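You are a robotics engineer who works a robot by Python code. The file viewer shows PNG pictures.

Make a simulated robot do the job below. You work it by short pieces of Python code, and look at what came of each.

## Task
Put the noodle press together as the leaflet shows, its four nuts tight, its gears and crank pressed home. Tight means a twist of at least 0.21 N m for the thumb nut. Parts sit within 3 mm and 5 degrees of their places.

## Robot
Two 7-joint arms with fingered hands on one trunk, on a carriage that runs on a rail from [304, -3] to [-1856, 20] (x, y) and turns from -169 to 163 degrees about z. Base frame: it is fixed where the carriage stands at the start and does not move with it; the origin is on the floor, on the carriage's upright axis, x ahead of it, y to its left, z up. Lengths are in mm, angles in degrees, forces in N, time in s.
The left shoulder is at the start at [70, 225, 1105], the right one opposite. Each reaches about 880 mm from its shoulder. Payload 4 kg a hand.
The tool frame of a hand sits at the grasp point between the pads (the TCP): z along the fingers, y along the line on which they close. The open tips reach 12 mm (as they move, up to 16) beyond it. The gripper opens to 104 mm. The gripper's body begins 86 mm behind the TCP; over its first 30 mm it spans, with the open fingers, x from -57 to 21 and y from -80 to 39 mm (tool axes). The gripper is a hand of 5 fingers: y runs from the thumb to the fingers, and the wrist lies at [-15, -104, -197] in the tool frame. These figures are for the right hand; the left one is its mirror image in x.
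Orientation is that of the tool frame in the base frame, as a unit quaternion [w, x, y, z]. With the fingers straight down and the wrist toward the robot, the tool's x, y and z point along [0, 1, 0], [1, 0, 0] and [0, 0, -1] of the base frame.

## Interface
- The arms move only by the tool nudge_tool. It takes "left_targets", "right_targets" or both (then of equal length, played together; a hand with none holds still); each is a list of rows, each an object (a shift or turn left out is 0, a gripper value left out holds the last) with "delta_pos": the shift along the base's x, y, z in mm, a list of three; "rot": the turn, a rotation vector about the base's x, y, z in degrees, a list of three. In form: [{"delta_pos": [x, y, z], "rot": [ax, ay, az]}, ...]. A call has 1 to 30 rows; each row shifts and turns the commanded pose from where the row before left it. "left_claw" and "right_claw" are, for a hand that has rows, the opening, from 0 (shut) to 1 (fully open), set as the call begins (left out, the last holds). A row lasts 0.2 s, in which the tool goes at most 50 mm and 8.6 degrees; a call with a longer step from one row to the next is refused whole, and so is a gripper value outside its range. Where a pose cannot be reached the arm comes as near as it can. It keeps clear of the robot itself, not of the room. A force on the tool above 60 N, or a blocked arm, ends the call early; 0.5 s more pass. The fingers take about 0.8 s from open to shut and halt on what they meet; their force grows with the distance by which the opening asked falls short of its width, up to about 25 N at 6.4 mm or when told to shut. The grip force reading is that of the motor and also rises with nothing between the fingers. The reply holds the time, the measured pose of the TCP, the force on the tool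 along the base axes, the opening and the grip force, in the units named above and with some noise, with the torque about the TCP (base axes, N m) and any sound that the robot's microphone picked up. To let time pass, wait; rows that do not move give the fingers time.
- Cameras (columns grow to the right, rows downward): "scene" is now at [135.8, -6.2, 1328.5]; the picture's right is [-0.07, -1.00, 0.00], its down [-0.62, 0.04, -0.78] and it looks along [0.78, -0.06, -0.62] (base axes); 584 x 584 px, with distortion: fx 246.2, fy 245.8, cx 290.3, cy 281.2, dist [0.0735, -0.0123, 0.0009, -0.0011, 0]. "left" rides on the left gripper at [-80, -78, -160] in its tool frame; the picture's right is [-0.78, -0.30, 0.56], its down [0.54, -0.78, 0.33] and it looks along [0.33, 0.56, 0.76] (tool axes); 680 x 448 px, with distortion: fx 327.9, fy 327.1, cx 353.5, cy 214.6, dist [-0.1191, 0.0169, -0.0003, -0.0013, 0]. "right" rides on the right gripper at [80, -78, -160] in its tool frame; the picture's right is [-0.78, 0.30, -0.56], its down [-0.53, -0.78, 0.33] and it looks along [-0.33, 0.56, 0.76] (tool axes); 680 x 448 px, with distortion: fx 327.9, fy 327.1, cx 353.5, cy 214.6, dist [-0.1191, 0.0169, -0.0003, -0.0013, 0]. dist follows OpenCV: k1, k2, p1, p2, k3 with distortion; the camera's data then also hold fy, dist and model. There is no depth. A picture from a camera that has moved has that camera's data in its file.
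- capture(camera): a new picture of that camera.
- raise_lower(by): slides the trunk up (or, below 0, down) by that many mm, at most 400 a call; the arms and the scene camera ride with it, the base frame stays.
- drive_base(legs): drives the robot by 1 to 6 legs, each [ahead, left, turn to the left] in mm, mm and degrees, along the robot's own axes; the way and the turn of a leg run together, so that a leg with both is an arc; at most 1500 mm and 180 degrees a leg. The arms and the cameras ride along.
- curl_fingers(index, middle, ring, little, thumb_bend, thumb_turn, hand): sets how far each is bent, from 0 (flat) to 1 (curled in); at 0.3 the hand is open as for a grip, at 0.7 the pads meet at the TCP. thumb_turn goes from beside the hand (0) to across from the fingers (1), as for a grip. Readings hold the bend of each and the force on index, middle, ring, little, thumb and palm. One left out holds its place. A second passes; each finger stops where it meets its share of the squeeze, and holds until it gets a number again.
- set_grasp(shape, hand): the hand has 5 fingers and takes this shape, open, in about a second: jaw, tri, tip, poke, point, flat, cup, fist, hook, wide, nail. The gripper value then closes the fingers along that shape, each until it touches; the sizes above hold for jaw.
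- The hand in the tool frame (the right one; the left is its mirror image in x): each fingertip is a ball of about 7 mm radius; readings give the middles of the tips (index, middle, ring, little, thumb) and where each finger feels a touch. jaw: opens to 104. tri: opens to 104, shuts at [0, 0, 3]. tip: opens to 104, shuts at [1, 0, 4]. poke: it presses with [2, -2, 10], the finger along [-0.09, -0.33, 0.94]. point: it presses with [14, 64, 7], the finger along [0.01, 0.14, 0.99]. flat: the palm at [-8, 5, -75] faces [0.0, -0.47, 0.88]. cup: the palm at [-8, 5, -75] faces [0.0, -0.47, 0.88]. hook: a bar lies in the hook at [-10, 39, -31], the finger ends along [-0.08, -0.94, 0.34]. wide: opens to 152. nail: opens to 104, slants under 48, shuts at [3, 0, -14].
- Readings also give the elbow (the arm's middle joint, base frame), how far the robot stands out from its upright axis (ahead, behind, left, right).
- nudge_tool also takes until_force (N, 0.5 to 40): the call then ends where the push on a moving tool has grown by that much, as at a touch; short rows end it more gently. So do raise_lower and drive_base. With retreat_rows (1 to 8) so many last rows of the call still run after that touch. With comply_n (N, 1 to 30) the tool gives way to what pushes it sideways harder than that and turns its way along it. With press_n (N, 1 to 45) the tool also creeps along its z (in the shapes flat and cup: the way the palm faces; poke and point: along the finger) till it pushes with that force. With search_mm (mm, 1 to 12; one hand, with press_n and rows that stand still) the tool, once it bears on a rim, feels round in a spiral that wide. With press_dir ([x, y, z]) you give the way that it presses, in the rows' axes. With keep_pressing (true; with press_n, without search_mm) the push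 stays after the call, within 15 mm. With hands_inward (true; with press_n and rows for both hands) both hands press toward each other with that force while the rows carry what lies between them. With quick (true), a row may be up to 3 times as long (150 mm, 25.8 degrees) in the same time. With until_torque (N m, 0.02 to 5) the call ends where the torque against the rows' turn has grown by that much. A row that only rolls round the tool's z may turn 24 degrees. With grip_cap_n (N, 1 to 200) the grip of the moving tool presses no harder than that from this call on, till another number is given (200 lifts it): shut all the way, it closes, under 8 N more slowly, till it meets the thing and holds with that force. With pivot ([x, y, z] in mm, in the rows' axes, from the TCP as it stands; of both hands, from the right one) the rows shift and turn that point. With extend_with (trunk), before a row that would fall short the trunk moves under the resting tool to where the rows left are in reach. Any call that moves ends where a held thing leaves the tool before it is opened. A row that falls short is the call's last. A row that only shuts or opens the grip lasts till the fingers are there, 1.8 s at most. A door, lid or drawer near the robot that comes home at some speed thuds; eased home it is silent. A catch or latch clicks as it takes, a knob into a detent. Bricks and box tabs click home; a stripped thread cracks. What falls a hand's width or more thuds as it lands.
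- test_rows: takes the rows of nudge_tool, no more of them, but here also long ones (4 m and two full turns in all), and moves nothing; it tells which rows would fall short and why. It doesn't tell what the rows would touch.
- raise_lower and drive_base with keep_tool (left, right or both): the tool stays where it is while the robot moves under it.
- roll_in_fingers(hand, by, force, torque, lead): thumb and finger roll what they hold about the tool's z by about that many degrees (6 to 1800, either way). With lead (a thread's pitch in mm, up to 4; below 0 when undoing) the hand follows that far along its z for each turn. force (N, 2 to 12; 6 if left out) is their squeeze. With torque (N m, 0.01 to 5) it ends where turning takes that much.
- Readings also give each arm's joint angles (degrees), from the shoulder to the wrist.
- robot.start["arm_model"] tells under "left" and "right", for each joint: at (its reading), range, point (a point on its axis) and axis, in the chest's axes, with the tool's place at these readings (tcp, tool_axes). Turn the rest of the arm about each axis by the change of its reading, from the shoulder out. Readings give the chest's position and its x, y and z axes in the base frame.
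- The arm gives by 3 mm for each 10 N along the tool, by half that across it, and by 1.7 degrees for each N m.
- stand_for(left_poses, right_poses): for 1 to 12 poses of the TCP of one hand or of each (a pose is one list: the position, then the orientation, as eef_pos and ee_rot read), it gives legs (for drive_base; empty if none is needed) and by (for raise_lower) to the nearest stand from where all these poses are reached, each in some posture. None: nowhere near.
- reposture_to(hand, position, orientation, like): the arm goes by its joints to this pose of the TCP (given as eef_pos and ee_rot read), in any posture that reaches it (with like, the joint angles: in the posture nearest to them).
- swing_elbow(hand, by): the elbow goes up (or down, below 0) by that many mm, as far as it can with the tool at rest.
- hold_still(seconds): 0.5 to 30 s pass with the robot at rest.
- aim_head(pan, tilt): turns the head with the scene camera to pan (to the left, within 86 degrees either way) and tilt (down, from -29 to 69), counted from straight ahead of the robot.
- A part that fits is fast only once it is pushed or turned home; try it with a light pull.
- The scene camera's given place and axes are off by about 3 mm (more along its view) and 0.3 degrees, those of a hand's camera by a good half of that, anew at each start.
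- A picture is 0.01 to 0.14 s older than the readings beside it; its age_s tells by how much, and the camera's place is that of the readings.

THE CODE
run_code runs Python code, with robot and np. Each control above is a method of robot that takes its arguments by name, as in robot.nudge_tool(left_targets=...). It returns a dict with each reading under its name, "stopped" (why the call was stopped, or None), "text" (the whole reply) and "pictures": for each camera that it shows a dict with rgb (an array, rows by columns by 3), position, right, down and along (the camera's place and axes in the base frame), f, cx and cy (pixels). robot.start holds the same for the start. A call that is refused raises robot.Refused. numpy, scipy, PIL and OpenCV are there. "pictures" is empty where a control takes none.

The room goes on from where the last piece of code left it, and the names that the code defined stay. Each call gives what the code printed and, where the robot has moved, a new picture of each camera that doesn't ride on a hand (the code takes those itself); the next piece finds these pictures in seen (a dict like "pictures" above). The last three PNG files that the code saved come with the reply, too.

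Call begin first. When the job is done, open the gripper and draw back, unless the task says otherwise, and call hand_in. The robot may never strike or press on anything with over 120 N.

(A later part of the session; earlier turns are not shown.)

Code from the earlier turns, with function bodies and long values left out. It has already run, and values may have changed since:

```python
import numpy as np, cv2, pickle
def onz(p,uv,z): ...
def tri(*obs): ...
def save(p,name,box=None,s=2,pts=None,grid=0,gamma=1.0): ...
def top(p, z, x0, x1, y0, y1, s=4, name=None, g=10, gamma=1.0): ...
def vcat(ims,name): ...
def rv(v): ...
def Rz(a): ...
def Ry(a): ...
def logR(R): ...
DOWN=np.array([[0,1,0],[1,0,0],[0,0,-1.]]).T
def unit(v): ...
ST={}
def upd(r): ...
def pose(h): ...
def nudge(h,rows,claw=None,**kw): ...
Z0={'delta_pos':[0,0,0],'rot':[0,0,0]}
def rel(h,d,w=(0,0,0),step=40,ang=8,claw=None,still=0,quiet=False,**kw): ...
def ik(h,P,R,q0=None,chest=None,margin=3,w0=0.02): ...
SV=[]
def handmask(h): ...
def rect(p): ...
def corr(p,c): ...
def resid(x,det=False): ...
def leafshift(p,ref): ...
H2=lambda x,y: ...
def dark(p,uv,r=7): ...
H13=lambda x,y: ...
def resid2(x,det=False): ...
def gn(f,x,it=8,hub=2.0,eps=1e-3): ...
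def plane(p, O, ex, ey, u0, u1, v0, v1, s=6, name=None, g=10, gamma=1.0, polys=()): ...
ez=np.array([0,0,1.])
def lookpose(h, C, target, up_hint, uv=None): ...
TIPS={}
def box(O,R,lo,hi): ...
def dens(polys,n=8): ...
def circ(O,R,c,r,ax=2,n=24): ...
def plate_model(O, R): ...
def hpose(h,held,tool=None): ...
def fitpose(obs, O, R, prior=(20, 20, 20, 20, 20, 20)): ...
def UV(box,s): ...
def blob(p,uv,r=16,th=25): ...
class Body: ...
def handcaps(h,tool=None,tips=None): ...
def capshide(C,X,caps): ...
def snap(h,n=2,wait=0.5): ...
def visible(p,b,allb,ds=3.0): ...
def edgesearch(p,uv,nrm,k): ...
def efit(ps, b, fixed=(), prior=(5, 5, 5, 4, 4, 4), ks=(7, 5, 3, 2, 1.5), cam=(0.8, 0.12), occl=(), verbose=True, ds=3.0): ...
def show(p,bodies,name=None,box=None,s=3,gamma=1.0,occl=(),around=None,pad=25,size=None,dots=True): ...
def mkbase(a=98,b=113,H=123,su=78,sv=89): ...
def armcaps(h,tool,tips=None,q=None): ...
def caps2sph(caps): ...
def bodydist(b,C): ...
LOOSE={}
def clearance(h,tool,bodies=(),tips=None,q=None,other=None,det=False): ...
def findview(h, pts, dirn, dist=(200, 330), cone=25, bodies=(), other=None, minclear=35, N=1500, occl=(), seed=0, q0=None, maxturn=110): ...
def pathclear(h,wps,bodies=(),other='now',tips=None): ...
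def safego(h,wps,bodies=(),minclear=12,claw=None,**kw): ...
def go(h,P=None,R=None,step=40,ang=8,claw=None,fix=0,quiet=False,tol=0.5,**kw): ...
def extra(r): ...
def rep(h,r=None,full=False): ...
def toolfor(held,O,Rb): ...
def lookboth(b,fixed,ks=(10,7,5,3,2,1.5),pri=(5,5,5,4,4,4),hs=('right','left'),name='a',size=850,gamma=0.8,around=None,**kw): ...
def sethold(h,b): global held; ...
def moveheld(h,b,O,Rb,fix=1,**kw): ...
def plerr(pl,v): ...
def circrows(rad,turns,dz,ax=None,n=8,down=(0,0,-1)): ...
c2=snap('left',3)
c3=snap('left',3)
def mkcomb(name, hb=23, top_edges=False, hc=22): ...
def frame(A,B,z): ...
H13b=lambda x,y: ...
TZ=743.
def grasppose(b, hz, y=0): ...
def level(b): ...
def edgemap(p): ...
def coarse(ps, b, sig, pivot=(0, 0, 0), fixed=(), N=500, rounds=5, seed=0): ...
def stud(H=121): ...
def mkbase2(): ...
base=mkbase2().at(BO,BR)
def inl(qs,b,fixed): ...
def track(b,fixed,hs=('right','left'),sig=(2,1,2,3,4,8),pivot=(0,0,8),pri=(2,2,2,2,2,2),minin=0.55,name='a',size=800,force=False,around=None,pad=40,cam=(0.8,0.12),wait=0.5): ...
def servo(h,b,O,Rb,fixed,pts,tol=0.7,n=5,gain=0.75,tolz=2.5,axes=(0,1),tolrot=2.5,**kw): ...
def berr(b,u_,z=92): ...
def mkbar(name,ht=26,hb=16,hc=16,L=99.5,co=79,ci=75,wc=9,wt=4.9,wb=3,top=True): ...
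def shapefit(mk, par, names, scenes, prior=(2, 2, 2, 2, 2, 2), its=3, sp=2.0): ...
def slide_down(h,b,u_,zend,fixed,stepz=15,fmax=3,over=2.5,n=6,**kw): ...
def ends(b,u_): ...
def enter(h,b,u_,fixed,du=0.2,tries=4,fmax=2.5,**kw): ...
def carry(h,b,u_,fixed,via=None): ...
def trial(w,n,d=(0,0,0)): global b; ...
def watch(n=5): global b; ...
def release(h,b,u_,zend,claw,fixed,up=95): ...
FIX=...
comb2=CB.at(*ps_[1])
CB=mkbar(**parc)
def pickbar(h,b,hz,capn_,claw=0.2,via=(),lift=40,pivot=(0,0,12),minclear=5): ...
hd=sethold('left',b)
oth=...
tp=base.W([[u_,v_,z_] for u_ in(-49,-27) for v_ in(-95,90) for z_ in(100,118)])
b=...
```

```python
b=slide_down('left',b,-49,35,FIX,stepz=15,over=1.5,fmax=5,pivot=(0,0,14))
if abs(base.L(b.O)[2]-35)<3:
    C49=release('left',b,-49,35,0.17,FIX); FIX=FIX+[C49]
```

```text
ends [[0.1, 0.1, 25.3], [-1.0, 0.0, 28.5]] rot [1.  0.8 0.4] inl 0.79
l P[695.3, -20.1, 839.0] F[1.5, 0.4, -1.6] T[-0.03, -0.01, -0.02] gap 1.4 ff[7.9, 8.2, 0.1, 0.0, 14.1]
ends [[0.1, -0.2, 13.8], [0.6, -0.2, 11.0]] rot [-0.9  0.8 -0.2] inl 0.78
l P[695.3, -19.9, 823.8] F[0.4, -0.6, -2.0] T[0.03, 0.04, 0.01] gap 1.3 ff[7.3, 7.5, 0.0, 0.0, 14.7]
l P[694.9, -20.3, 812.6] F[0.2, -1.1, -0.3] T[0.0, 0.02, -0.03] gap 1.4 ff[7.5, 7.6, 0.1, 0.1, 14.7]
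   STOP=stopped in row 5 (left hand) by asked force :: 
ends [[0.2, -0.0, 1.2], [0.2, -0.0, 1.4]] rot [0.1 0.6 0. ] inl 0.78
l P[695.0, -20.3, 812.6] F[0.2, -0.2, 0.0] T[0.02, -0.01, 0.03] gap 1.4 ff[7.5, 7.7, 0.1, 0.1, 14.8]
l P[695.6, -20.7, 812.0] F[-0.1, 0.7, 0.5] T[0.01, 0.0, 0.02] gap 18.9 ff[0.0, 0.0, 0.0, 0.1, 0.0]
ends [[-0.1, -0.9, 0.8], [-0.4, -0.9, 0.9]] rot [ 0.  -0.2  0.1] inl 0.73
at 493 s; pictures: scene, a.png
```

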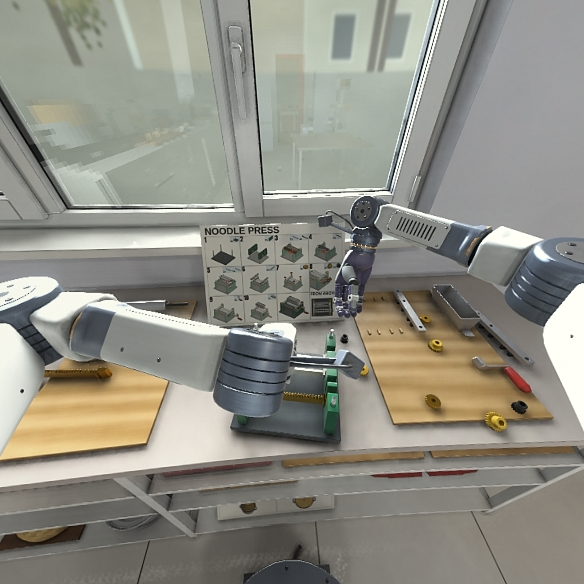

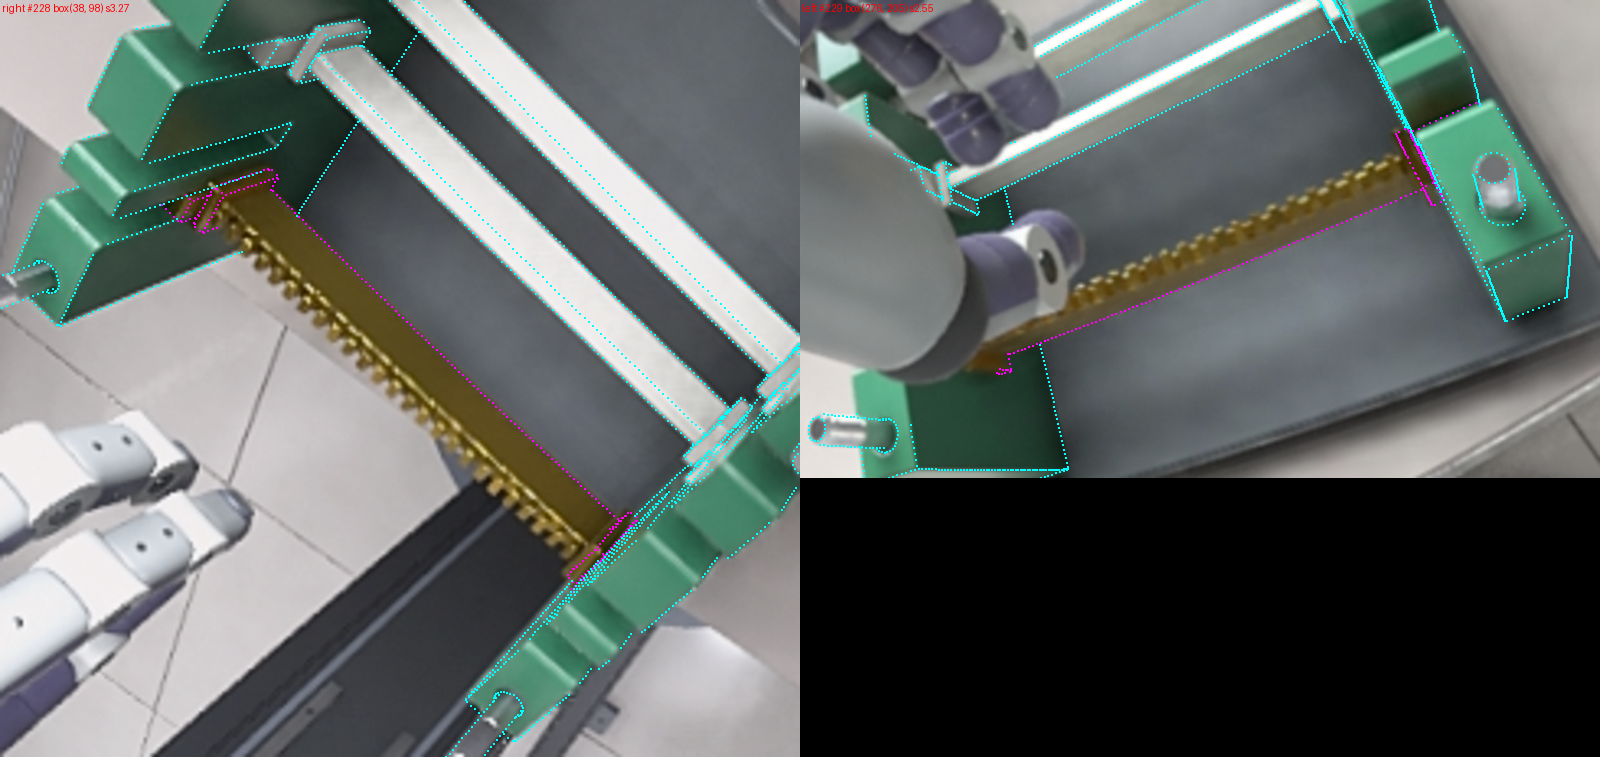

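```python
def mkroll(name,r=11,a=77,rj=5,jl=99,jr=125,ends=True):
    B=Body(name); B.cyl(1,[0,0,0],r,-a,a); B.cyl(1,[0,0,0],rj,a,jl,(0,1)); B.cyl(1,[0,0,0],rj,-jr,-a,(1,0)); return B
u=UV((300,0),3)
T_={}
T_['c1']=(tri((SV[9],H2(775,354)),(SV[10],H2(944,737)),(c3,u(451,741))),tri((SV[9],H2(1130,114)),(SV[11],H2(848,525)),(c2,u(550,228))))
T_['c2']=(tri((SV[9],H2(745,293)),(SV[10],H2(893,622)),(c3,u(370,590))),tri((SV[9],H2(1067,65)),(SV[11],H2(810,440)),(c2,u(471,145)),(c3,u(1105,107))))
T_['r1']=(tri((SV[9],H2(712,231)),(SV[10],H2(838,511)),(c3,u(288,446))),tri((SV[9],H2(1004,13)),(SV[11],H2(769,356)),(c2,u(388,61)),(SV[10],H2(1275,246))))
T_['r2']=(tri((SV[9],H2(688,179)),(SV[10],H2(791,414)),(c3,u(224,326))),tri((SV[11],H2(763,262)),(SV[10],H2(1216,133))))
for k,(a,b_) in T_.items(): print(k,a,b_,np.linalg.norm(a[0]-b_[0]))
ims=[]
for k,(a,b_) in T_.items():
    e=unit(a[0]-b_[0]); O=a[0]-99*e; n=np.cross(ez,e)
    d=unit(SV[10]['position']-O); n=unit(np.cross(d,-e))
    ims.append(plane(SV[10] if k[0]=='r' else SV[9],O,-e,n,-110,160,-22,22,6))
vcat(ims,'a')
```

```text
c1 (array([871.97, 521.57, 761.02]), array([0.68, 0.57, 0.41])) (array([868.  , 301.22, 762.21]), array([0.79, 1.53, 1.01])) 220.38697251689976
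c2 (array([924.79, 520.96, 760.98]), array([0.34, 0.07, 0.55])) (array([919.04, 300.26, 763.52]), array([1.59, 1.  , 0.96, 1.98])) 220.79083536103138
r1 (array([983.38, 520.44, 766.63]), array([0.25, 0.13, 0.47])) (array([978.78, 299.92, 767.26]), array([1.  , 0.31, 0.56, 1.05])) 220.57726341723338
r2 (array([1045.87,  519.39,  767.1 ]), array([0.52, 0.82, 0.44])) (array([1040.76,  277.51,  768.23]), array([0.25, 0.34])) 241.94579697619622
at 493 s; pictures: a.png
```

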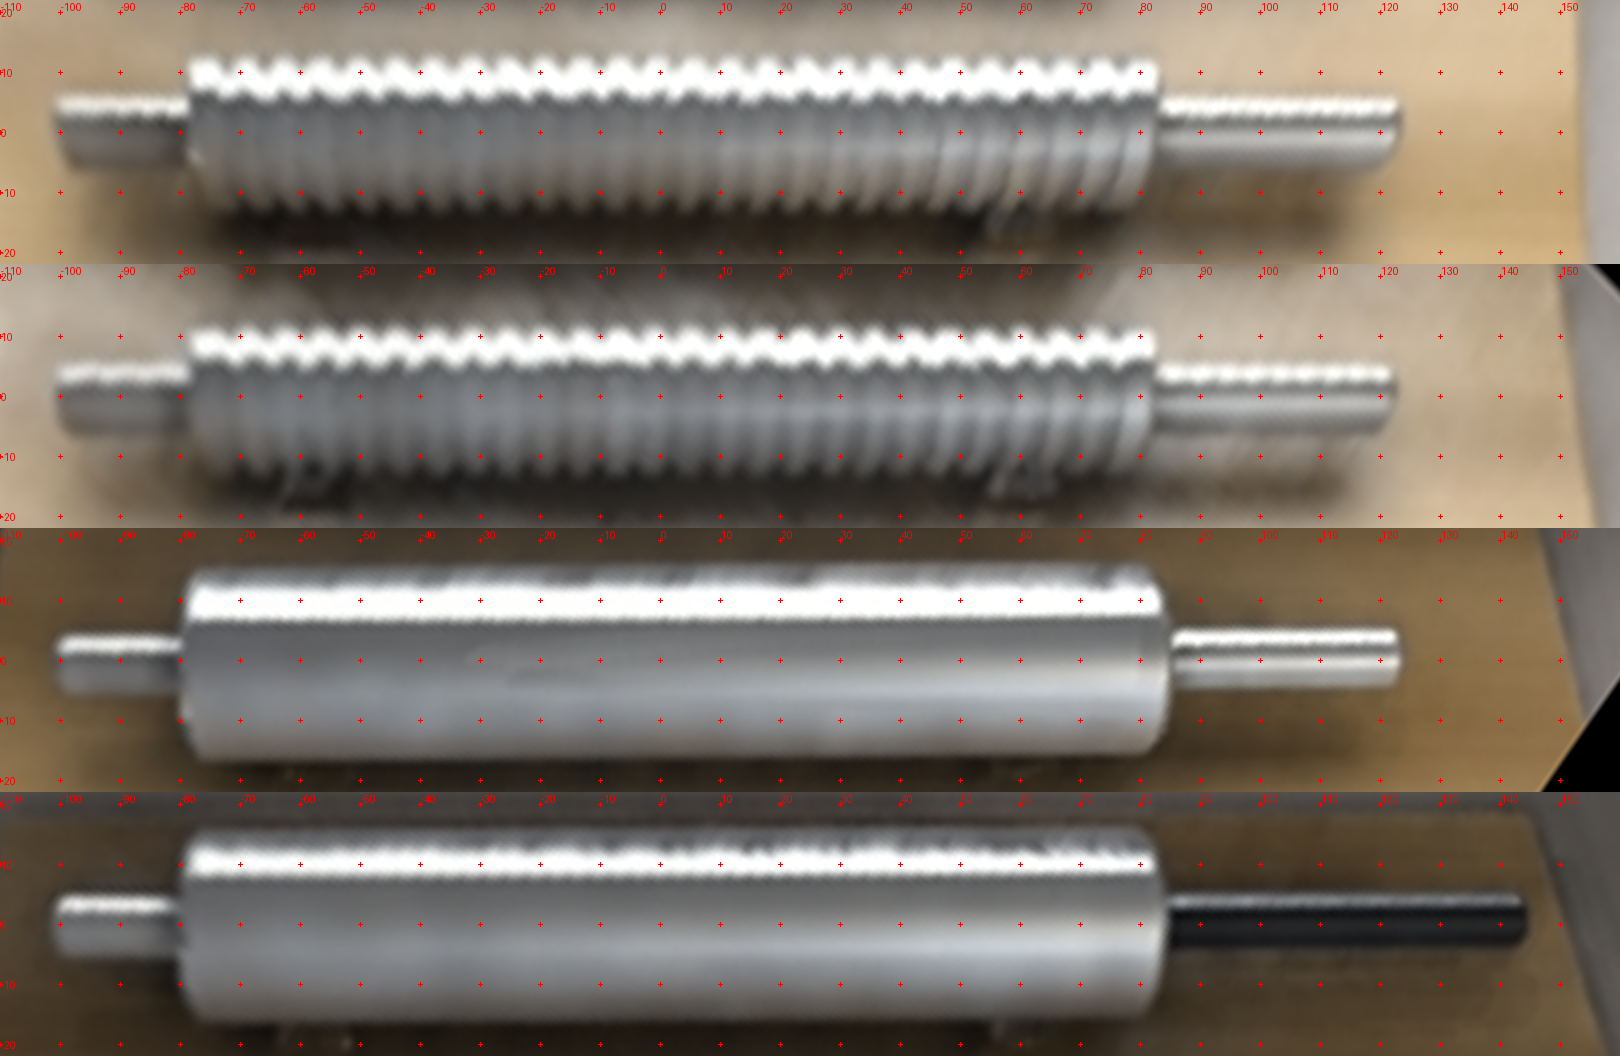

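```python
LOOSE['leftparts']=Body('leftparts').box([858,270,TZ],[1070,525,786],False)
b=pickbar('left',level(comb2),20,16,claw=0.16,via=[([730,60,930],DOWN),([800,400,900],DOWN)])
```

```text
path {'base': 46.4, 'leftparts': 51.9} ikerr 0.0 q [ 75.  87. -85.  97.  85. -44.   5.]
lies at [824.39 499.51 753.44] [-0.    0.08 -5.81] 0.92
l P[824.2, 500.0, 773.9] F[-0.4, 0.6, 0.5] T[0.01, 0.01, 0.0] gap 15.7 ff[0.0, 0.0, 0.1, 0.1, 0.0]
l P[824.2, 500.0, 773.4] F[0.5, 0.6, -0.2] T[-0.01, -0.01, 0.01] gap 1.8 ff[7.9, 7.0, 0.0, 0.0, 14.6]
l P[826.3, 500.6, 811.8] F[-0.1, 0.0, -2.4] T[0.0, -0.01, 0.0] gap 1.8 ff[7.5, 6.9, 0.0, 0.0, 14.5]
coarse [ 0.7 -1.2 -3.9 -0.7 -1.1  0.6]
inliers 0.97, after search 0.80
TCP in part [-0.58  1.37 18.64] [-0.35  2.16 -6.32] 0.97
at 506 s; pictures: scene, a.png
```

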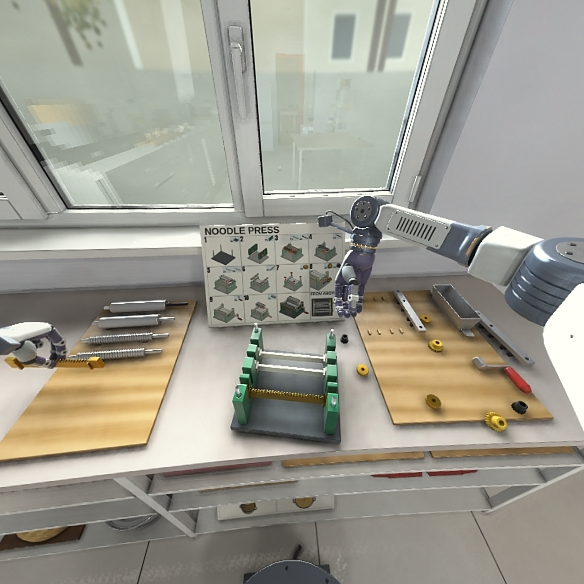

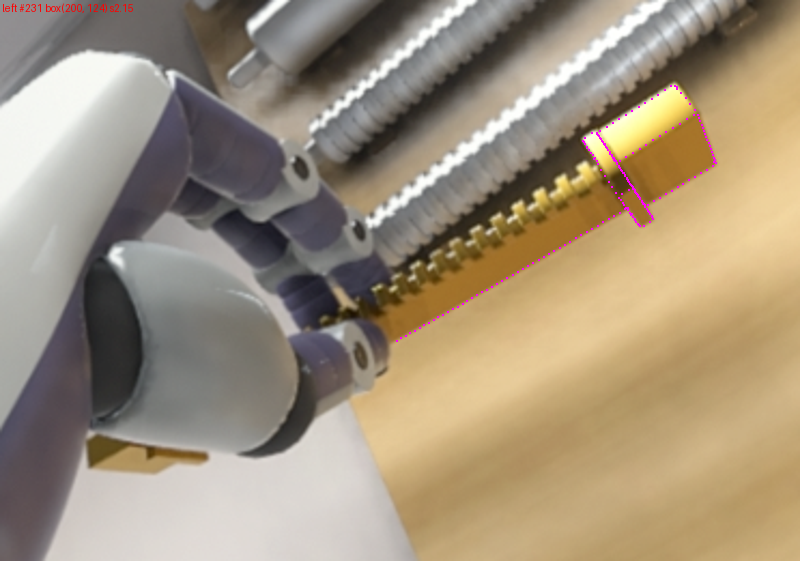

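```python
b=carry('left',b,-27,FIX,via=[([810,400,925],pose('left')[1])])
b=enter('left',b,-27,FIX,du=-0.1,pivot=(0,0,14),fmax=3.5); print(b.inn)
if b.inn: b=slide_down('left',b,-27,48,FIX,stepz=15,over=0,fmax=5,pivot=(0,0,14))
```

```text
path {'leftparts': 38.0, 'base': 51.0} ikerr 0.0 q [  78.   20.  -84.  129.   44. -102.   91.]
l P[816.3, 453.6, 867.3] F[0.3, 0.4, 0.0] T[0.02, -0.01, 0.03] gap 0.6 ff[0.0, 0.1, 0.0, 0.0, 0.1]
   STOP=stopped in row 4 (left hand): the held thing left the tool; the commanded pose is now the measured one :: 
   off by 79.0 mm 0.4 deg [67.5, 87.5, -73.2, 105.7, 77.2, -49.1, 17.1]
Traceback (most recent call last):
  File "code95", line 2, in <module>
    b=carry('left',b,-27,FIX,via=[([810,400,925],pose('left')[1])])
  File "code82", line 24, in carry
    safego(h,([([max(P[0],700),min(P[1],400),925],R)] if via is None else via)+[(Pt+[0,60,45],Rt),(Pt,Rt)],fixed,minclear=-10)
    ~~~~~~^^^^^^^^^^^^^^^^^^^^^^^^^^^^^^^^^^^^^^^^^^^^^^^^^^^^^^^^^^^^^^^^^^^^^^^^^^^^^^^^^^^^^^^^^^^^^^^^^^^^^^^^^^^^^^^^^^^^
AssertionError
at 507 s; pictures: scene
```

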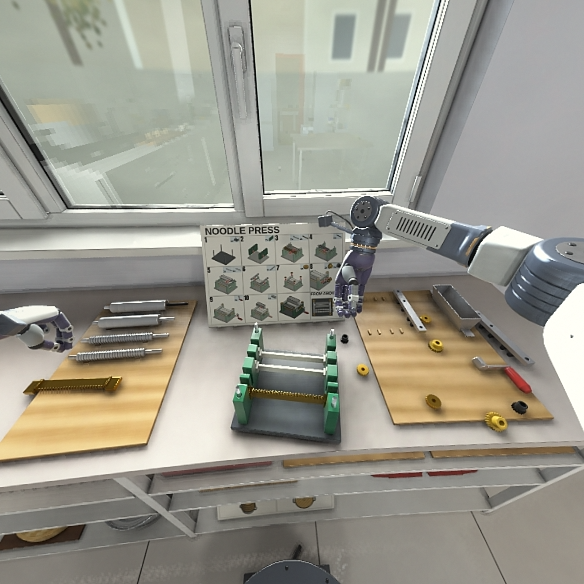

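```python
nudge('left',[Z0]*2,claw=0.5)
go('left',[790,560,865],DOWN,quiet=True); d1=snap('left',3)
go('left',[740,470,850],DOWN,quiet=True); d2=snap('left',3)
S3=snap('scene',3,0)
save(d1,'a',(280,0,680,448),2.5,grid=20); save(d2,'b',(280,0,680,448),2.5,grid=20)
```

```text
at 511 s; pictures: scene, a.png, b.png
```

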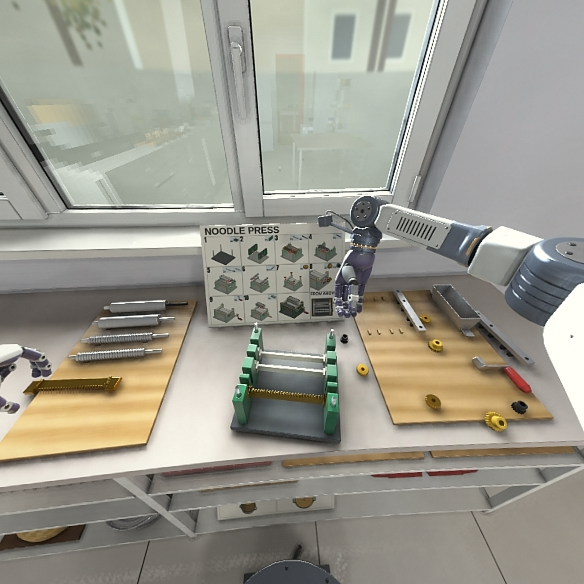

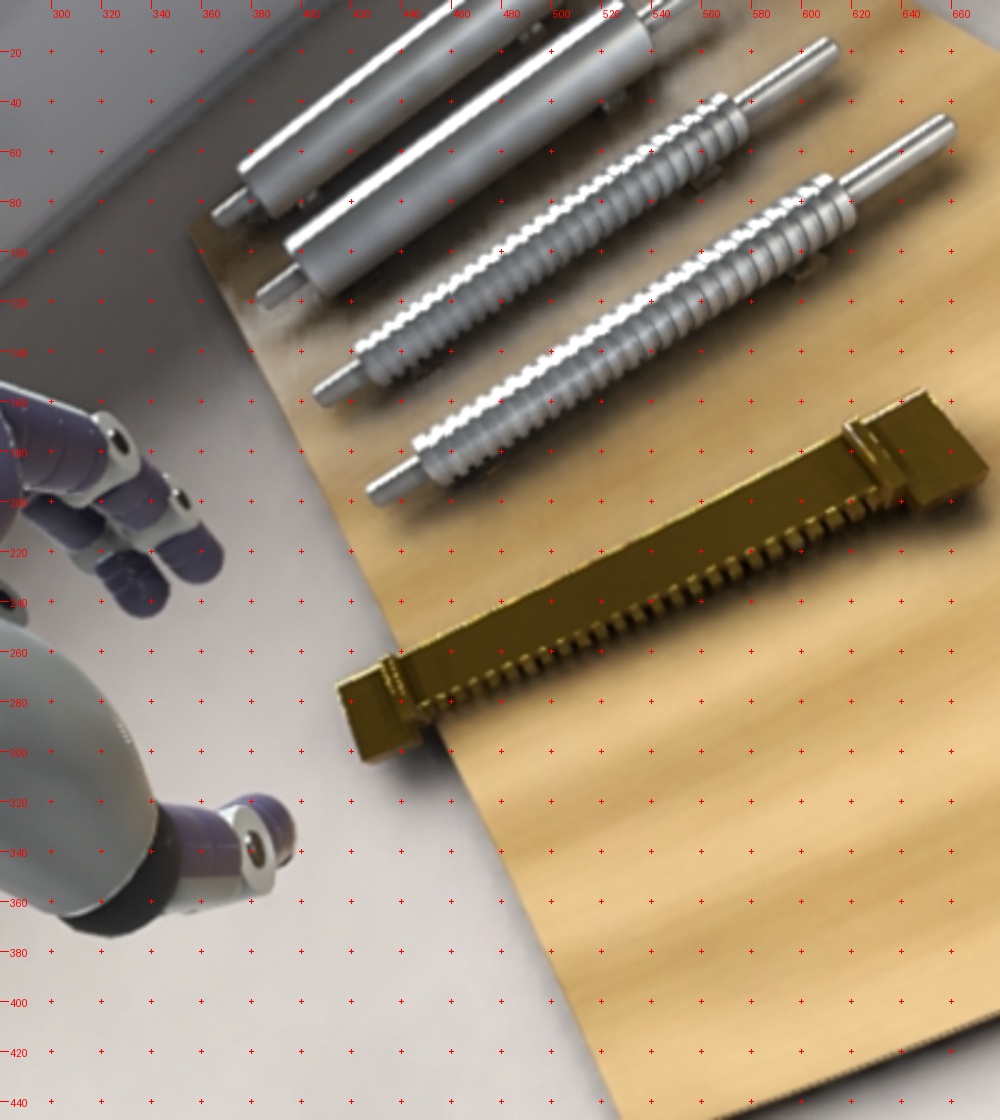

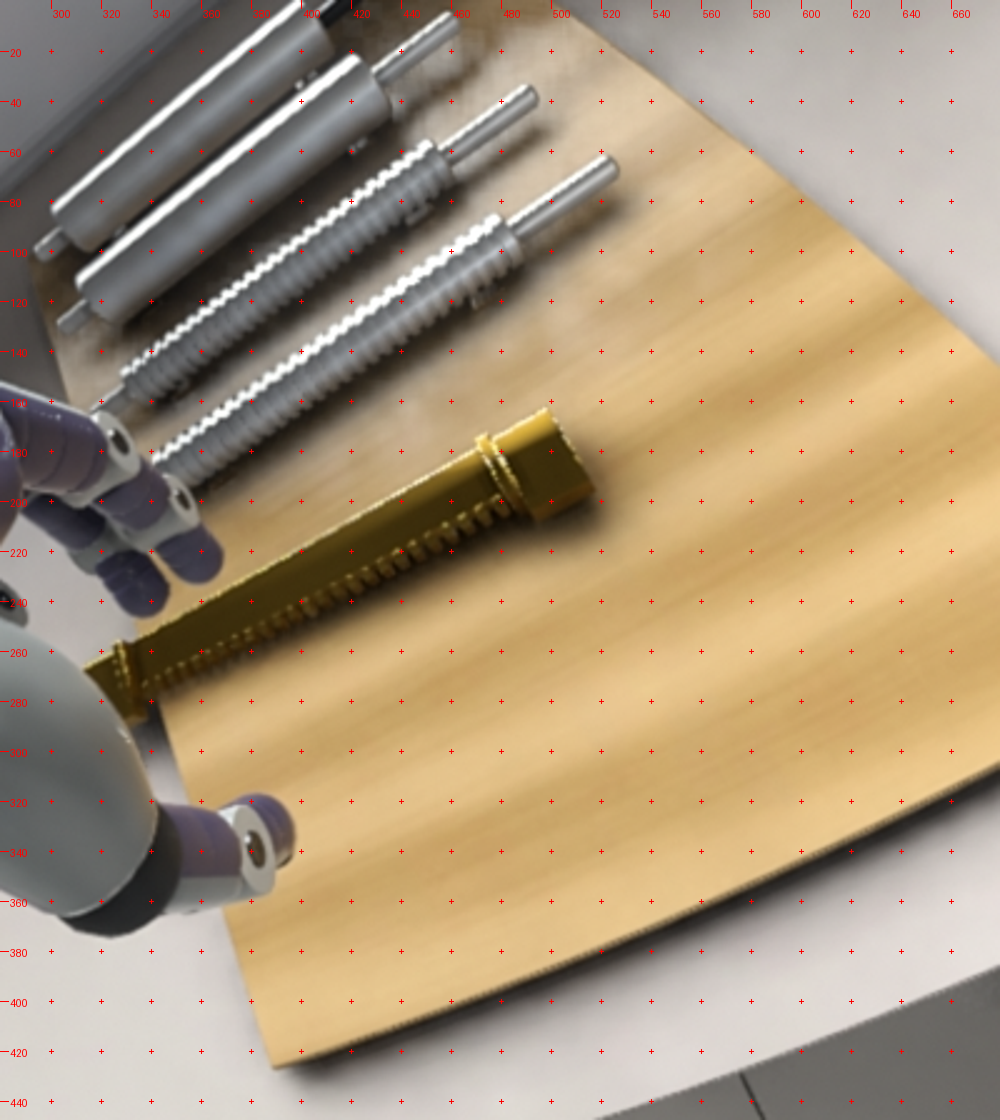

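```python
u=UV((280,0),2.5)
A=onz(d1,u(925,391),767); B=onz(d1,u(337,685),767); print(A,B,np.linalg.norm(A-B))
e=unit(B-A); Rl=np.array([ez,e,np.cross(ez,e)]).T   # body x up, z toward the robot
cb,qs=efit([d1,d2],CB.at((A+B)/2-ez*4.8,Rl),prior=(3,3,3,4,4,4),cam=(0.4,0.06),ks=(6,4,3,2,1.5)); print(cb.O,np.round(cb.R,3))
show(qs[0],[cb],'a',size=900)
for q in (SV[12],SV[13],SV[0],c2): pass
print('table edge',onz(SV[0],H2(0,710),742),onz(SV[0],H2(440,893),742),onz(c2,UV((300,0),3)(1138,1030),742),onz(c2,UV((300,0),3)(340,1340),742))
C0=np.array(ST['chest position']); A0=np.array(ST['chest axes']).T
for dx,dz in [(0,0),(-120,0),(-120,-100),(0,100)]:
  for yaw in (90,65):
    q=np.array(ST['left_joint angles']); out=[]
    ax=Rz(yaw)@[0,1,0]
    for yy in np.linspace(0,yaw,4): q,e_=ik('left',[690,190,790],Rz(yy)@DOWN,q,(C0+[dx,0,dz],A0))
    out.append((np.round(q).astype(int).tolist(),round(e_)))
    for th in (0,30,60,90):
        q,e_=ik('left',[575,200,755],rv(ax*th)@Rz(yaw)@DOWN,q,(C0+[dx,0,dz],A0)); out.append((np.round(q).astype(int).tolist(),round(e_)))
    print(dx,dz,yaw,out)
```

```text
[798.19 369.23 767.  ] [813.64 561.15 767.  ] 192.54344976397257
efit d [-5.41  1.3  -2.46 -0.6  -0.62  2.3 ] sd [0.7  0.39 0.43 0.24 1.69 0.56] inl 240/369 fixed 0/0 cam [[-0.2, 0.0, -0.0, 0.0, -0.0, 0.0], [0.1, -0.0, -0.1, -0.0, 0.0, -0.0]]
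[808.47 466.29 756.79] [[-0.01  0.09 -1.  ]
 [ 0.04  0.99  0.09]
 [ 1.   -0.04 -0.01]]
table edge [614.28  64.83 742.  ] [ 612.24 -137.74  742.  ] [617.17 309.97 742.  ] [620.58 504.26 742.  ]
0 0 90 [([82, 39, -102, 121, 74, -112, 169], 24), ([58, 53, -92, 140, 58, -112, 169], 54), ([47, 63, -77, 141, 62, -97, 166], 20), ([41, 87, -81, 140, 72, -48, 141], 0), ([31, 88, -83, 122, 137, -33, 70], 0)]
0 0 65 [([84, 38, -108, 131, 60, -112, 161], 0), ([75, 40, -114, 141, 55, -112, 169], 28), ([72, 64, -103, 141, 62, -85, 145], 18), ([68, 81, -102, 132, 86, -58, 112], 0), ([55, 78, -97, 112, 129, -57, 69], 0)]
-120 0 90 [([83, 30, -100, 98, 69, -112, 159], 0), ([75, 39, -101, 119, 67, -112, 169], 18), ([72, 58, -94, 126, 68, -87, 161], 0), ([64, 73, -91, 121, 87, -55, 133], 0), ([43, 75, -80, 105, 133, -45, 83], 0)]
-120 0 65 [([74, 36, -91, 109, 49, -112, 135], 0), ([75, 40, -106, 128, 51, -112, 156], 0), ([74, 59, -96, 125, 66, -84, 135], 0), ([66, 67, -89, 111, 96, -66, 104], 0), ([52, 63, -81, 91, 129, -71, 73], 0)]
-120 -100 90 [([101, 30, -107, 102, 85, -112, 159], 0), ([96, 39, -106, 124, 85, -112, 169], 21), ([94, 60, -100, 131, 85, -91, 162], 0), ([87, 78, -99, 127, 99, -64, 135], 0), ([74, 83, -99, 116, 136, -49, 93], 0)]
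-120 -100 65 [([95, 36, -98, 112, 67, -112, 137], 0), ([96, 40, -107, 134, 71, -112, 158], 0), ([94, 60, -99, 130, 83, -89, 135], 0), ([85, 70, -95, 117, 106, -74, 108], 0), ([72, 70, -92, 101, 136, -73, 80], 0)]
0 100 90 [([62, 36, -98, 113, 55, -112, 169], 13), ([38, 46, -89, 128, 36, -112, 169], 34), ([35, 61, -84, 134, 40, -86, 167], 0), ([30, 77, -83, 126, 61, -40, 141], 0), ([-2, 72, -52, 106, 128, -37, 68], 0)]
0 100 65 [([61, 38, -101, 121, 38, -112, 153], 0), ([56, 39, -115, 131, 31, -112, 169], 7), ([59, 60, -110, 133, 40, -76, 151], 0), ([56, 72, -105, 120, 78, -46, 110], 0), ([38, 67, -89, 96, 128, -54, 60], 0)]
at 511 s; pictures: a.png
```

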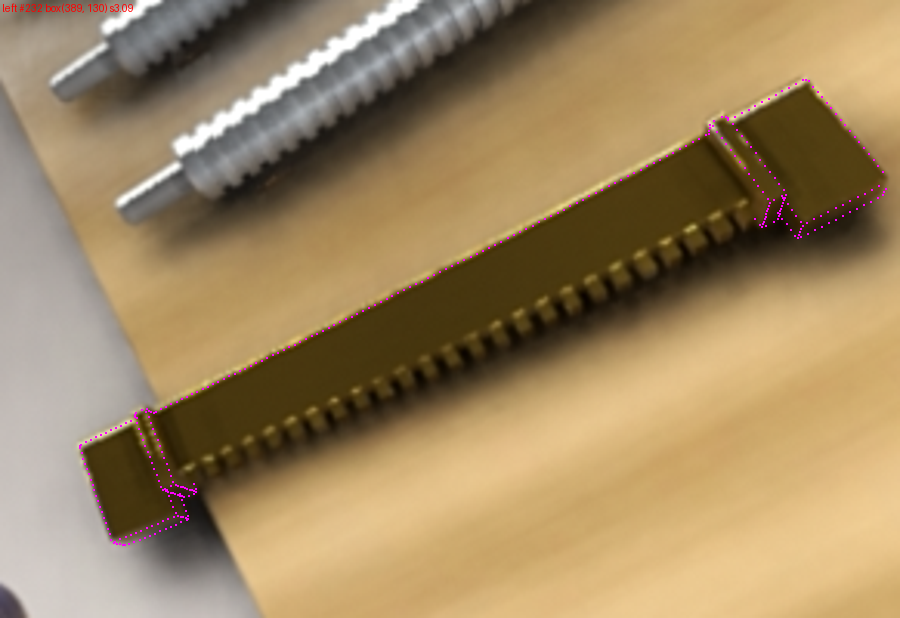

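```python
TZ=742.
ROOM=Body('room'); ROOM.box([613,-790,700],[1145,1500,TZ],False); ROOM.box([1100,-560,900],[1300,1500,940],False); ROOM.box([1143,-2000,0],[1400,1500,2000],False); ROOM.box([630,-790,0],[1145,1500,700],False)
tipsL=TIPS['tri',0.25]*[-1,1,1]
def rollpose(psi,alpha,th,yc=195,xg=583):
    # lying comb: long axis turned psi from the y axis, thumb on the teeth
    Rl=Rz(psi); ax=Rl@[0,1,0]; tz=Rl@[-1,0,0]; out=-ax*np.sign(ax[0])
    G=np.array([xg,yc,TZ+7.]); piv=G-tz*14; piv[2]=TZ
    R0=Rl@DOWN; k=np.cross([0,0,1.],out); R0=rv(k*alpha)@R0
    Rr=rv(ax*th); return piv+Rr@(G-piv)-3*(Rr@R0)[:,2],Rr@R0
for psi in(-90,-110,-70):
 for alpha in(20,40,60):
  for dx in(0,-150):
    q=np.array([58,56,-60,101,98,-67,-43.]); out=[]; cl=1e9; me=0
    for th in (0,20,40,60,80):
        P,R=rollpose(psi,alpha,th); q,e_=ik('left',P,R,q,(C0+[dx,0,0],A0),margin=6); me=max(me,e_)
        cl=min(cl,clearance('left',(P,R),FIX,tipsL))
        if th in(0,80): out.append(np.round(q).astype(int).tolist())
    print(psi,alpha,dx,'err %.0f clear %.0f'%(me,cl),out)
```

```text
-90 20 0 err 49 clear -2 [[23, 86, -66, 138, 77, -24, -57], [80, 6, -127, 125, 69, -109, 21]]
-90 20 -150 err 0 clear -2 [[42, 69, -66, 122, 80, -40, -53], [78, 16, -115, 105, 58, -109, -12]]
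-90 40 0 err 142 clear 14 [[11, 90, -75, 138, 102, 12, -112], [57, 35, -141, 138, 158, 109, -166]]
-90 40 -150 err 0 clear 14 [[23, 73, -58, 129, 45, -24, -41], [76, 20, -118, 118, 39, -109, -20]]
-90 60 0 err 179 clear 16 [[8, 84, -87, 138, 92, 38, -130], [-60, 105, -20, 138, 103, 39, -166]]
-90 60 -150 err 0 clear 16 [[-20, 55, -17, 129, 39, -18, -71], [7, 26, -54, 127, -27, -99, -95]]
-110 20 0 err 51 clear 15 [[37, 85, -75, 138, 89, -35, -79], [81, -1, -136, 134, 59, -109, 19]]
-110 20 -150 err 0 clear 15 [[42, 66, -62, 114, 99, -53, -84], [76, 21, -117, 118, 42, -109, -22]]
-110 40 0 err 90 clear 15 [[34, 91, -87, 138, 116, -9, -130], [-43, 6, -40, 138, -63, -74, -112]]
-110 40 -150 err 0 clear 15 [[32, 74, -62, 120, 102, -29, -104], [31, 35, -78, 129, -8, -109, -74]]
-110 60 0 err 144 clear 15 [[25, 91, -94, 135, 55, 20, -92], [72, 103, -141, 138, 68, 9, -166]]
-110 60 -150 err 0 clear 15 [[-16, 58, -14, 120, 105, -31, -136], [-10, 30, -37, 135, -21, -76, -117]]
-70 20 0 err 53 clear -10 [[-5, 85, -42, 138, 50, -19, -20], [78, 12, -120, 116, 78, -109, 24]]
-70 20 -150 err 0 clear -10 [[32, 68, -58, 128, 50, -44, -16], [79, 14, -112, 92, 70, -109, -4]]
-70 40 0 err 77 clear -9 [[-20, 79, -54, 138, -69, -35, 54], [-19, -8, -41, 124, -69, -109, -95]]
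-70 40 -150 err 0 clear -9 [[3, 60, -38, 135, 16, -45, -15], [78, 15, -116, 105, 56, -109, -9]]
-70 60 0 err 139 clear 7 [[-17, 68, -68, 138, 102, 56, -148], [58, 35, -141, 138, 158, 109, -166]]
-70 60 -150 err 0 clear 7 [[-24, 34, -16, 134, 1, -34, -47], [8, 11, -47, 116, -38, -109, -93]]
at 511 s; pictures: none, as the robot has not moved
```

```python
print('red',onz(SV[14],H13(160,270),750),onz(SV[14],H13(135,312),750),'tray',onz(SV[14],H13(250,200),750),onz(SV[14],H13(200,210),750))
for yc in(620,680):
 for psi in(-90,-105):
  for alpha in(25,35,45):
    q=np.array([54,84,-70,100,98,-47,-43.]); out=[]; cl=1e9; me=0
    for th in (0,20,40,60,80):
        P,R=rollpose(psi,alpha,th,yc); q,e_=ik('left',P,R,q,margin=6); me=max(me,e_)
        cl=min(cl,clearance('left',(P,R),FIX,tipsL,q))
        if th in(0,40,80): out.append(np.round(q).astype(int).tolist())
    print(yc,psi,alpha,'err %.0f clear %.0f'%(me,cl),out)
upd(robot.aim_head(pan=45,tilt=50)); S4=snap('scene',2,0); top(S4,742,500,1150,450,1250,1.6,'a',g=50)
```

```text
red [ 845.66 1330.08  750.  ] [ 723.42 1412.37  750.  ] tray [1001.37  929.99  750.  ] [1008.  1200.7  750. ]
620 -90 25 err 0 clear 2 [[79, 105, -115, 75, 151, -70, -155], [69, 116, -104, 112, 87, -37, -110], [81, 104, -130, 127, 8, -66, -52]]
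620 -90 35 err 13 clear 10 [[109, 115, -129, 76, 139, -74, -156], [97, 126, -119, 112, 87, -44, -128], [121, 141, -141, 127, 17, -56, -110]]
620 -90 45 err 2 clear 14 [[125, 125, -131, 75, 131, -79, -160], [113, 136, -123, 109, 90, -51, -148], [115, 141, -141, 125, 15, -43, -112]]
620 -105 25 err 0 clear 17 [[73, 99, -111, 68, 149, -80, -166], [65, 116, -102, 109, 102, -36, -138], [101, 125, -141, 127, 5, -50, -83]]
620 -105 35 err 0 clear 17 [[119, 110, -137, 67, 136, -87, -166], [108, 129, -121, 106, 94, -56, -152], [112, 141, -139, 124, 19, -38, -119]]
620 -105 45 err 4 clear 17 [[143, 123, -134, 64, 118, -100, -166], [128, 140, -122, 103, 90, -72, -166], [107, 141, -136, 120, 33, -25, -136]]
680 -90 25 err 0 clear 2 [[81, 97, -122, 55, 158, -80, -163], [68, 114, -103, 100, 102, -38, -127], [89, 110, -132, 118, 12, -56, -63]]
680 -90 35 err 0 clear 10 [[126, 110, -140, 56, 137, -85, -161], [109, 126, -121, 99, 91, -53, -140], [125, 141, -139, 118, 18, -52, -116]]
680 -90 45 err 0 clear 14 [[138, 119, -135, 55, 127, -90, -165], [123, 135, -122, 96, 92, -60, -157], [118, 141, -136, 116, 27, -38, -126]]
680 -105 25 err 12 clear 17 [[112, 97, -141, 53, 141, -89, -166], [102, 120, -118, 96, 95, -58, -147], [122, 141, -137, 117, 23, -48, -122]]
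680 -105 35 err 5 clear 17 [[161, 117, -141, 46, 102, -109, -166], [143, 138, -120, 93, 77, -86, -163], [116, 141, -134, 115, 35, -35, -136]]
680 -105 45 err 19 clear 17 [[159, 122, -132, 50, 102, -109, -166], [130, 134, -121, 93, 90, -74, -166], [112, 141, -132, 110, 57, -26, -162]]
at 513 s; pictures: scene, a.png
```

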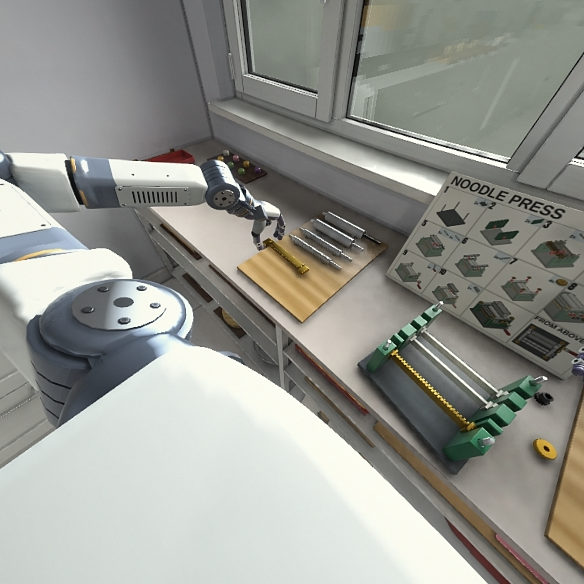

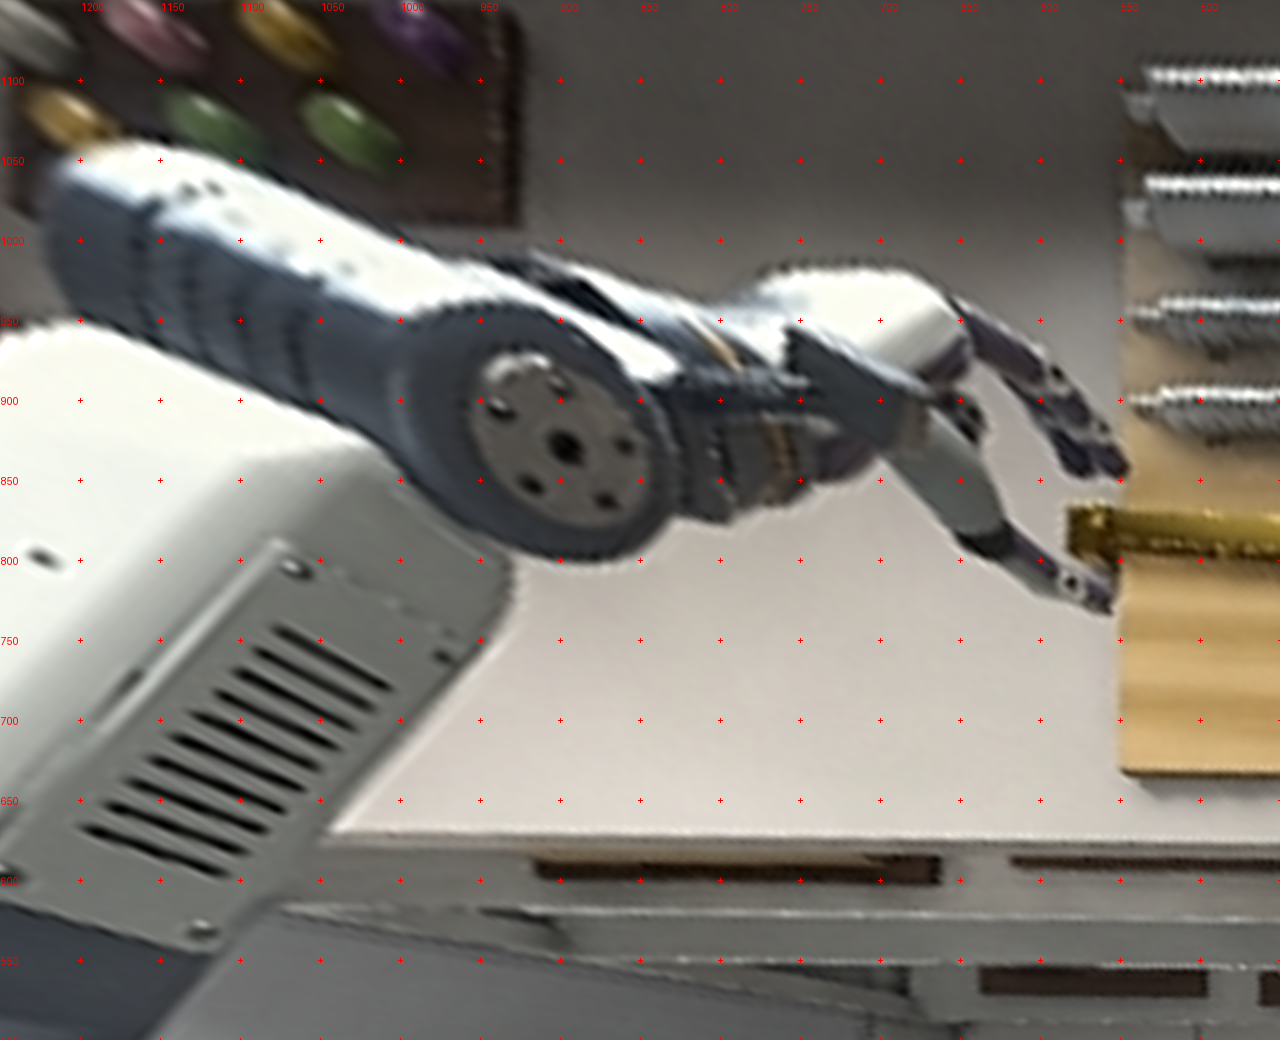

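```python
upd(robot.aim_head(pan=0,tilt=42))
ROOM.boxes[0]=(np.array([613,-790,700.]),np.array([1145,300,TZ])); ROOM.box([622,300,700],[1145,1500,TZ],False)
for yc in(610,660):
 for psi in(90,75,60):
  for alpha in(0,20):
    q=np.array(ST['left_joint angles']); out=[]; cl=1e9; me=0
    for yy in np.linspace(0,psi,4): q,e_=ik('left',[690,yc,770],Rz(yy)@DOWN,q,margin=6)
    out.append((np.round(q).astype(int).tolist(),round(e_)))
    for th in (0,20,40,60,80):
        P,R=rollpose(psi,alpha,th,yc,598); q,e_=ik('left',P,R,q,margin=6); me=max(me,e_)
        cl=min(cl,clearance('left',(P,R),FIX,tipsL,q))
        if th in(0,80): out.append(np.round(q).astype(int).tolist())
    print(yc,psi,alpha,'err %.0f clear %.0f'%(me,cl),out)
```

```text
610 90 0 err 0 clear 4 [([87, 91, -110, 104, 48, -80, 115], 0), [83, 104, -114, 115, 41, -76, 118], [51, 72, -106, 19, 158, -103, 25]]
610 90 20 err 12 clear 7 [([87, 91, -110, 104, 48, -80, 115], 0), [88, 115, -123, 121, 23, -59, 133], [95, 95, -141, 54, 158, -77, 43]]
610 75 0 err 8 clear -17 [([86, 95, -110, 107, 43, -71, 103], 0), [83, 109, -114, 117, 36, -66, 106], [55, 64, -116, 8, 155, -109, 12]]
610 75 20 err 0 clear -1 [([86, 95, -110, 107, 43, -71, 103], 0), [91, 121, -124, 118, 25, -45, 114], [45, 77, -95, 27, 158, -98, 28]]
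610 60 0 err 13 clear -25 [([84, 99, -109, 108, 42, -59, 90], 0), [82, 113, -114, 117, 34, -53, 92], [61, 60, -122, 8, 148, -109, 2]]
610 60 20 err 6 clear -17 [([84, 99, -109, 108, 42, -59, 90], 0), [90, 123, -122, 114, 34, -30, 93], [52, 65, -111, 8, 158, -109, 14]]
660 90 0 err 27 clear 4 [([89, 92, -113, 96, 49, -75, 108], 0), [87, 105, -115, 107, 43, -71, 110], [49, 70, -105, 8, 158, -104, 22]]
660 90 20 err 26 clear 7 [([89, 92, -113, 96, 49, -75, 108], 0), [92, 117, -123, 112, 28, -53, 123], [164, 118, -141, 41, 93, -102, 54]]
660 75 0 err 37 clear -17 [([87, 96, -111, 98, 46, -65, 96], 0), [84, 109, -114, 108, 39, -60, 98], [56, 67, -108, 8, 145, -104, 12]]
660 75 20 err 23 clear -1 [([87, 96, -111, 98, 46, -65, 96], 0), [93, 121, -123, 109, 32, -39, 104], [44, 71, -95, 8, 158, -103, 24]]
660 60 0 err 42 clear -25 [([84, 100, -109, 99, 46, -53, 82], 0), [82, 113, -113, 108, 39, -47, 84], [61, 63, -107, 8, 132, -105, 1]]
660 60 20 err 35 clear -17 [([84, 100, -109, 99, 46, -53, 82], 0), [87, 120, -119, 104, 46, -24, 82], [54, 68, -113, 8, 158, -104, 13]]
at 514 s; pictures: scene
```

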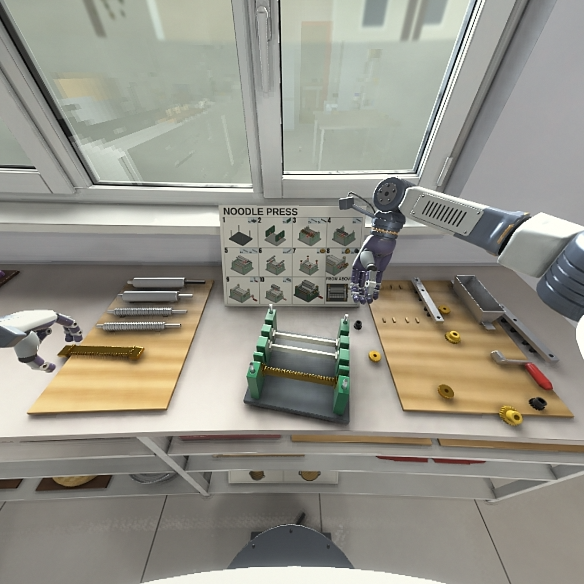

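```python
def smooth(h,wps,v=14,w=3.5,ramp=3,quiet=True,**kw):
    # slow ramped motion through waypoints, for carrying
    P0,R0=pose(h); segs=[]
    for P,R in wps:
        P=np.array(P,float); a=logR(R@R0.T); segs.append((P0,R0,P,a,max(np.linalg.norm(P-P0)/v,np.linalg.norm(a)/w,1e-6))); P0,R0=P,R
    for (Pa,Ra,Pb,a,T) in segs:
        n=int(np.ceil(T))+ramp; sp=np.minimum(np.minimum(np.arange(n)+1,n-np.arange(n)),ramp+1).astype(float)
        k=int(np.ceil(n/30)); 
        if k>1: # split into separately ramped pieces
            m=int(np.ceil(T/24))
            for j in range(m):
                r=smooth(h,[(Pa+(Pb-Pa)*(j+1)/m,rv(a*(j+1)/m)@Ra)],v,w,ramp,True,**kw)
                if r['stopped']: return r
            continue
        Pc,Rc=pose(h); d=Pb-Pc; aa=logR(rv(a)@Ra@Rc.T); sp/=sp.sum()
        r=nudge(h,[{'delta_pos':(d*s_).tolist(),'rot':(aa*s_).tolist()} for s_ in sp],**kw)
        if r['stopped']: rep(h,r); return r
    if not quiet: rep(h,r)
    return r
safego('right',[([800,-260,980],pose('right')[1]),([740,-330,1080],DOWN)],FIX)
Pg=cb.W([0,-3,13.5]); Rg=Rz(-5.2)@Ry(2)@DOWN
go('left',[Pg[0],Pg[1],800],Rg,claw=0.42,quiet=True,fix=1)
cb=track(cb,[],hs=('left',),pri=(1,3,3,2,2,1),name=None); print(cb.O,cb.score)
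Pg=cb.W([0,-2,13.5])
go('left',[Pg[0],Pg[1],772],Rg,step=8,quiet=True,fix=1)
r=go('left',[Pg[0],Pg[1],756],Rg,step=1.5,until_force=2.5)
r=nudge('left',[Z0]*4,claw=0,grip_cap_n=14); rep('left',r,True)
hd=sethold('left',cb)
r=rel('left',[0,0,14],step=2,still=1)
b=track(cb.at(*hpose('left',hd)),[],hs=('left',),pri=(2,2,2,4,6,4),force=True,pivot=(0,0,13),sig=(2,1,2,6,6,4)); print(b.L(pose('left')[0]),np.round(b.R,2),b.score)
```

```text
path {'base': 53.8} ikerr 0.0 q [116.  79. -82. 125.  87. -88.  45.]
[809.12 466.89 756.78] 0.8571428571428571
l P[797.4, 465.4, 763.8] F[-0.2, -0.2, 0.3] T[0.0, -0.03, 0.02] gap 41.1 ff[0.4, 0.1, 0.0, 0.0, 0.0]
   STOP=stopped in row 10 (left hand) by asked force :: 
l P[797.4, 465.7, 764.1] F[1.7, -0.1, 1.6] T[-0.01, 0.05, 0.05] gap 17.1 ff[7.4, 6.5, 0.1, 0.0, 12.6]
   j[58.2, 85.8, -80.5, 101.5, 71.2, -34.8, 19.7] z[-0.035, 0.0, -0.999] y[0.995, -0.092, -0.035] elbow[411.8, 559.5, 1083.6]
   tips[[-9.3, 15.9, 4.5], [9.2, 16.6, 3.8], [25.7, -5.9, -63.1], [36.1, -8.1, -67.3], [-0.5, -16.6, 3.4]]
l P[797.0, 465.4, 775.9] F[0.0, -0.8, -1.1] T[-0.01, 0.02, -0.02] gap 14.2 ff[4.1, 6.0, 0.1, 0.0, 12.2]
coarse [ 0.6  1.8  3.8 -2.8 -0.1  0.2]
inliers 0.68, after search 0.81
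[ 8.52 -3.97  6.62] [[-0.2   0.13 -0.97]
 [ 0.03  0.99  0.13]
 [ 0.98 -0.01 -0.2 ]] 0.8083333333333333
at 528 s; pictures: scene, a.png
```

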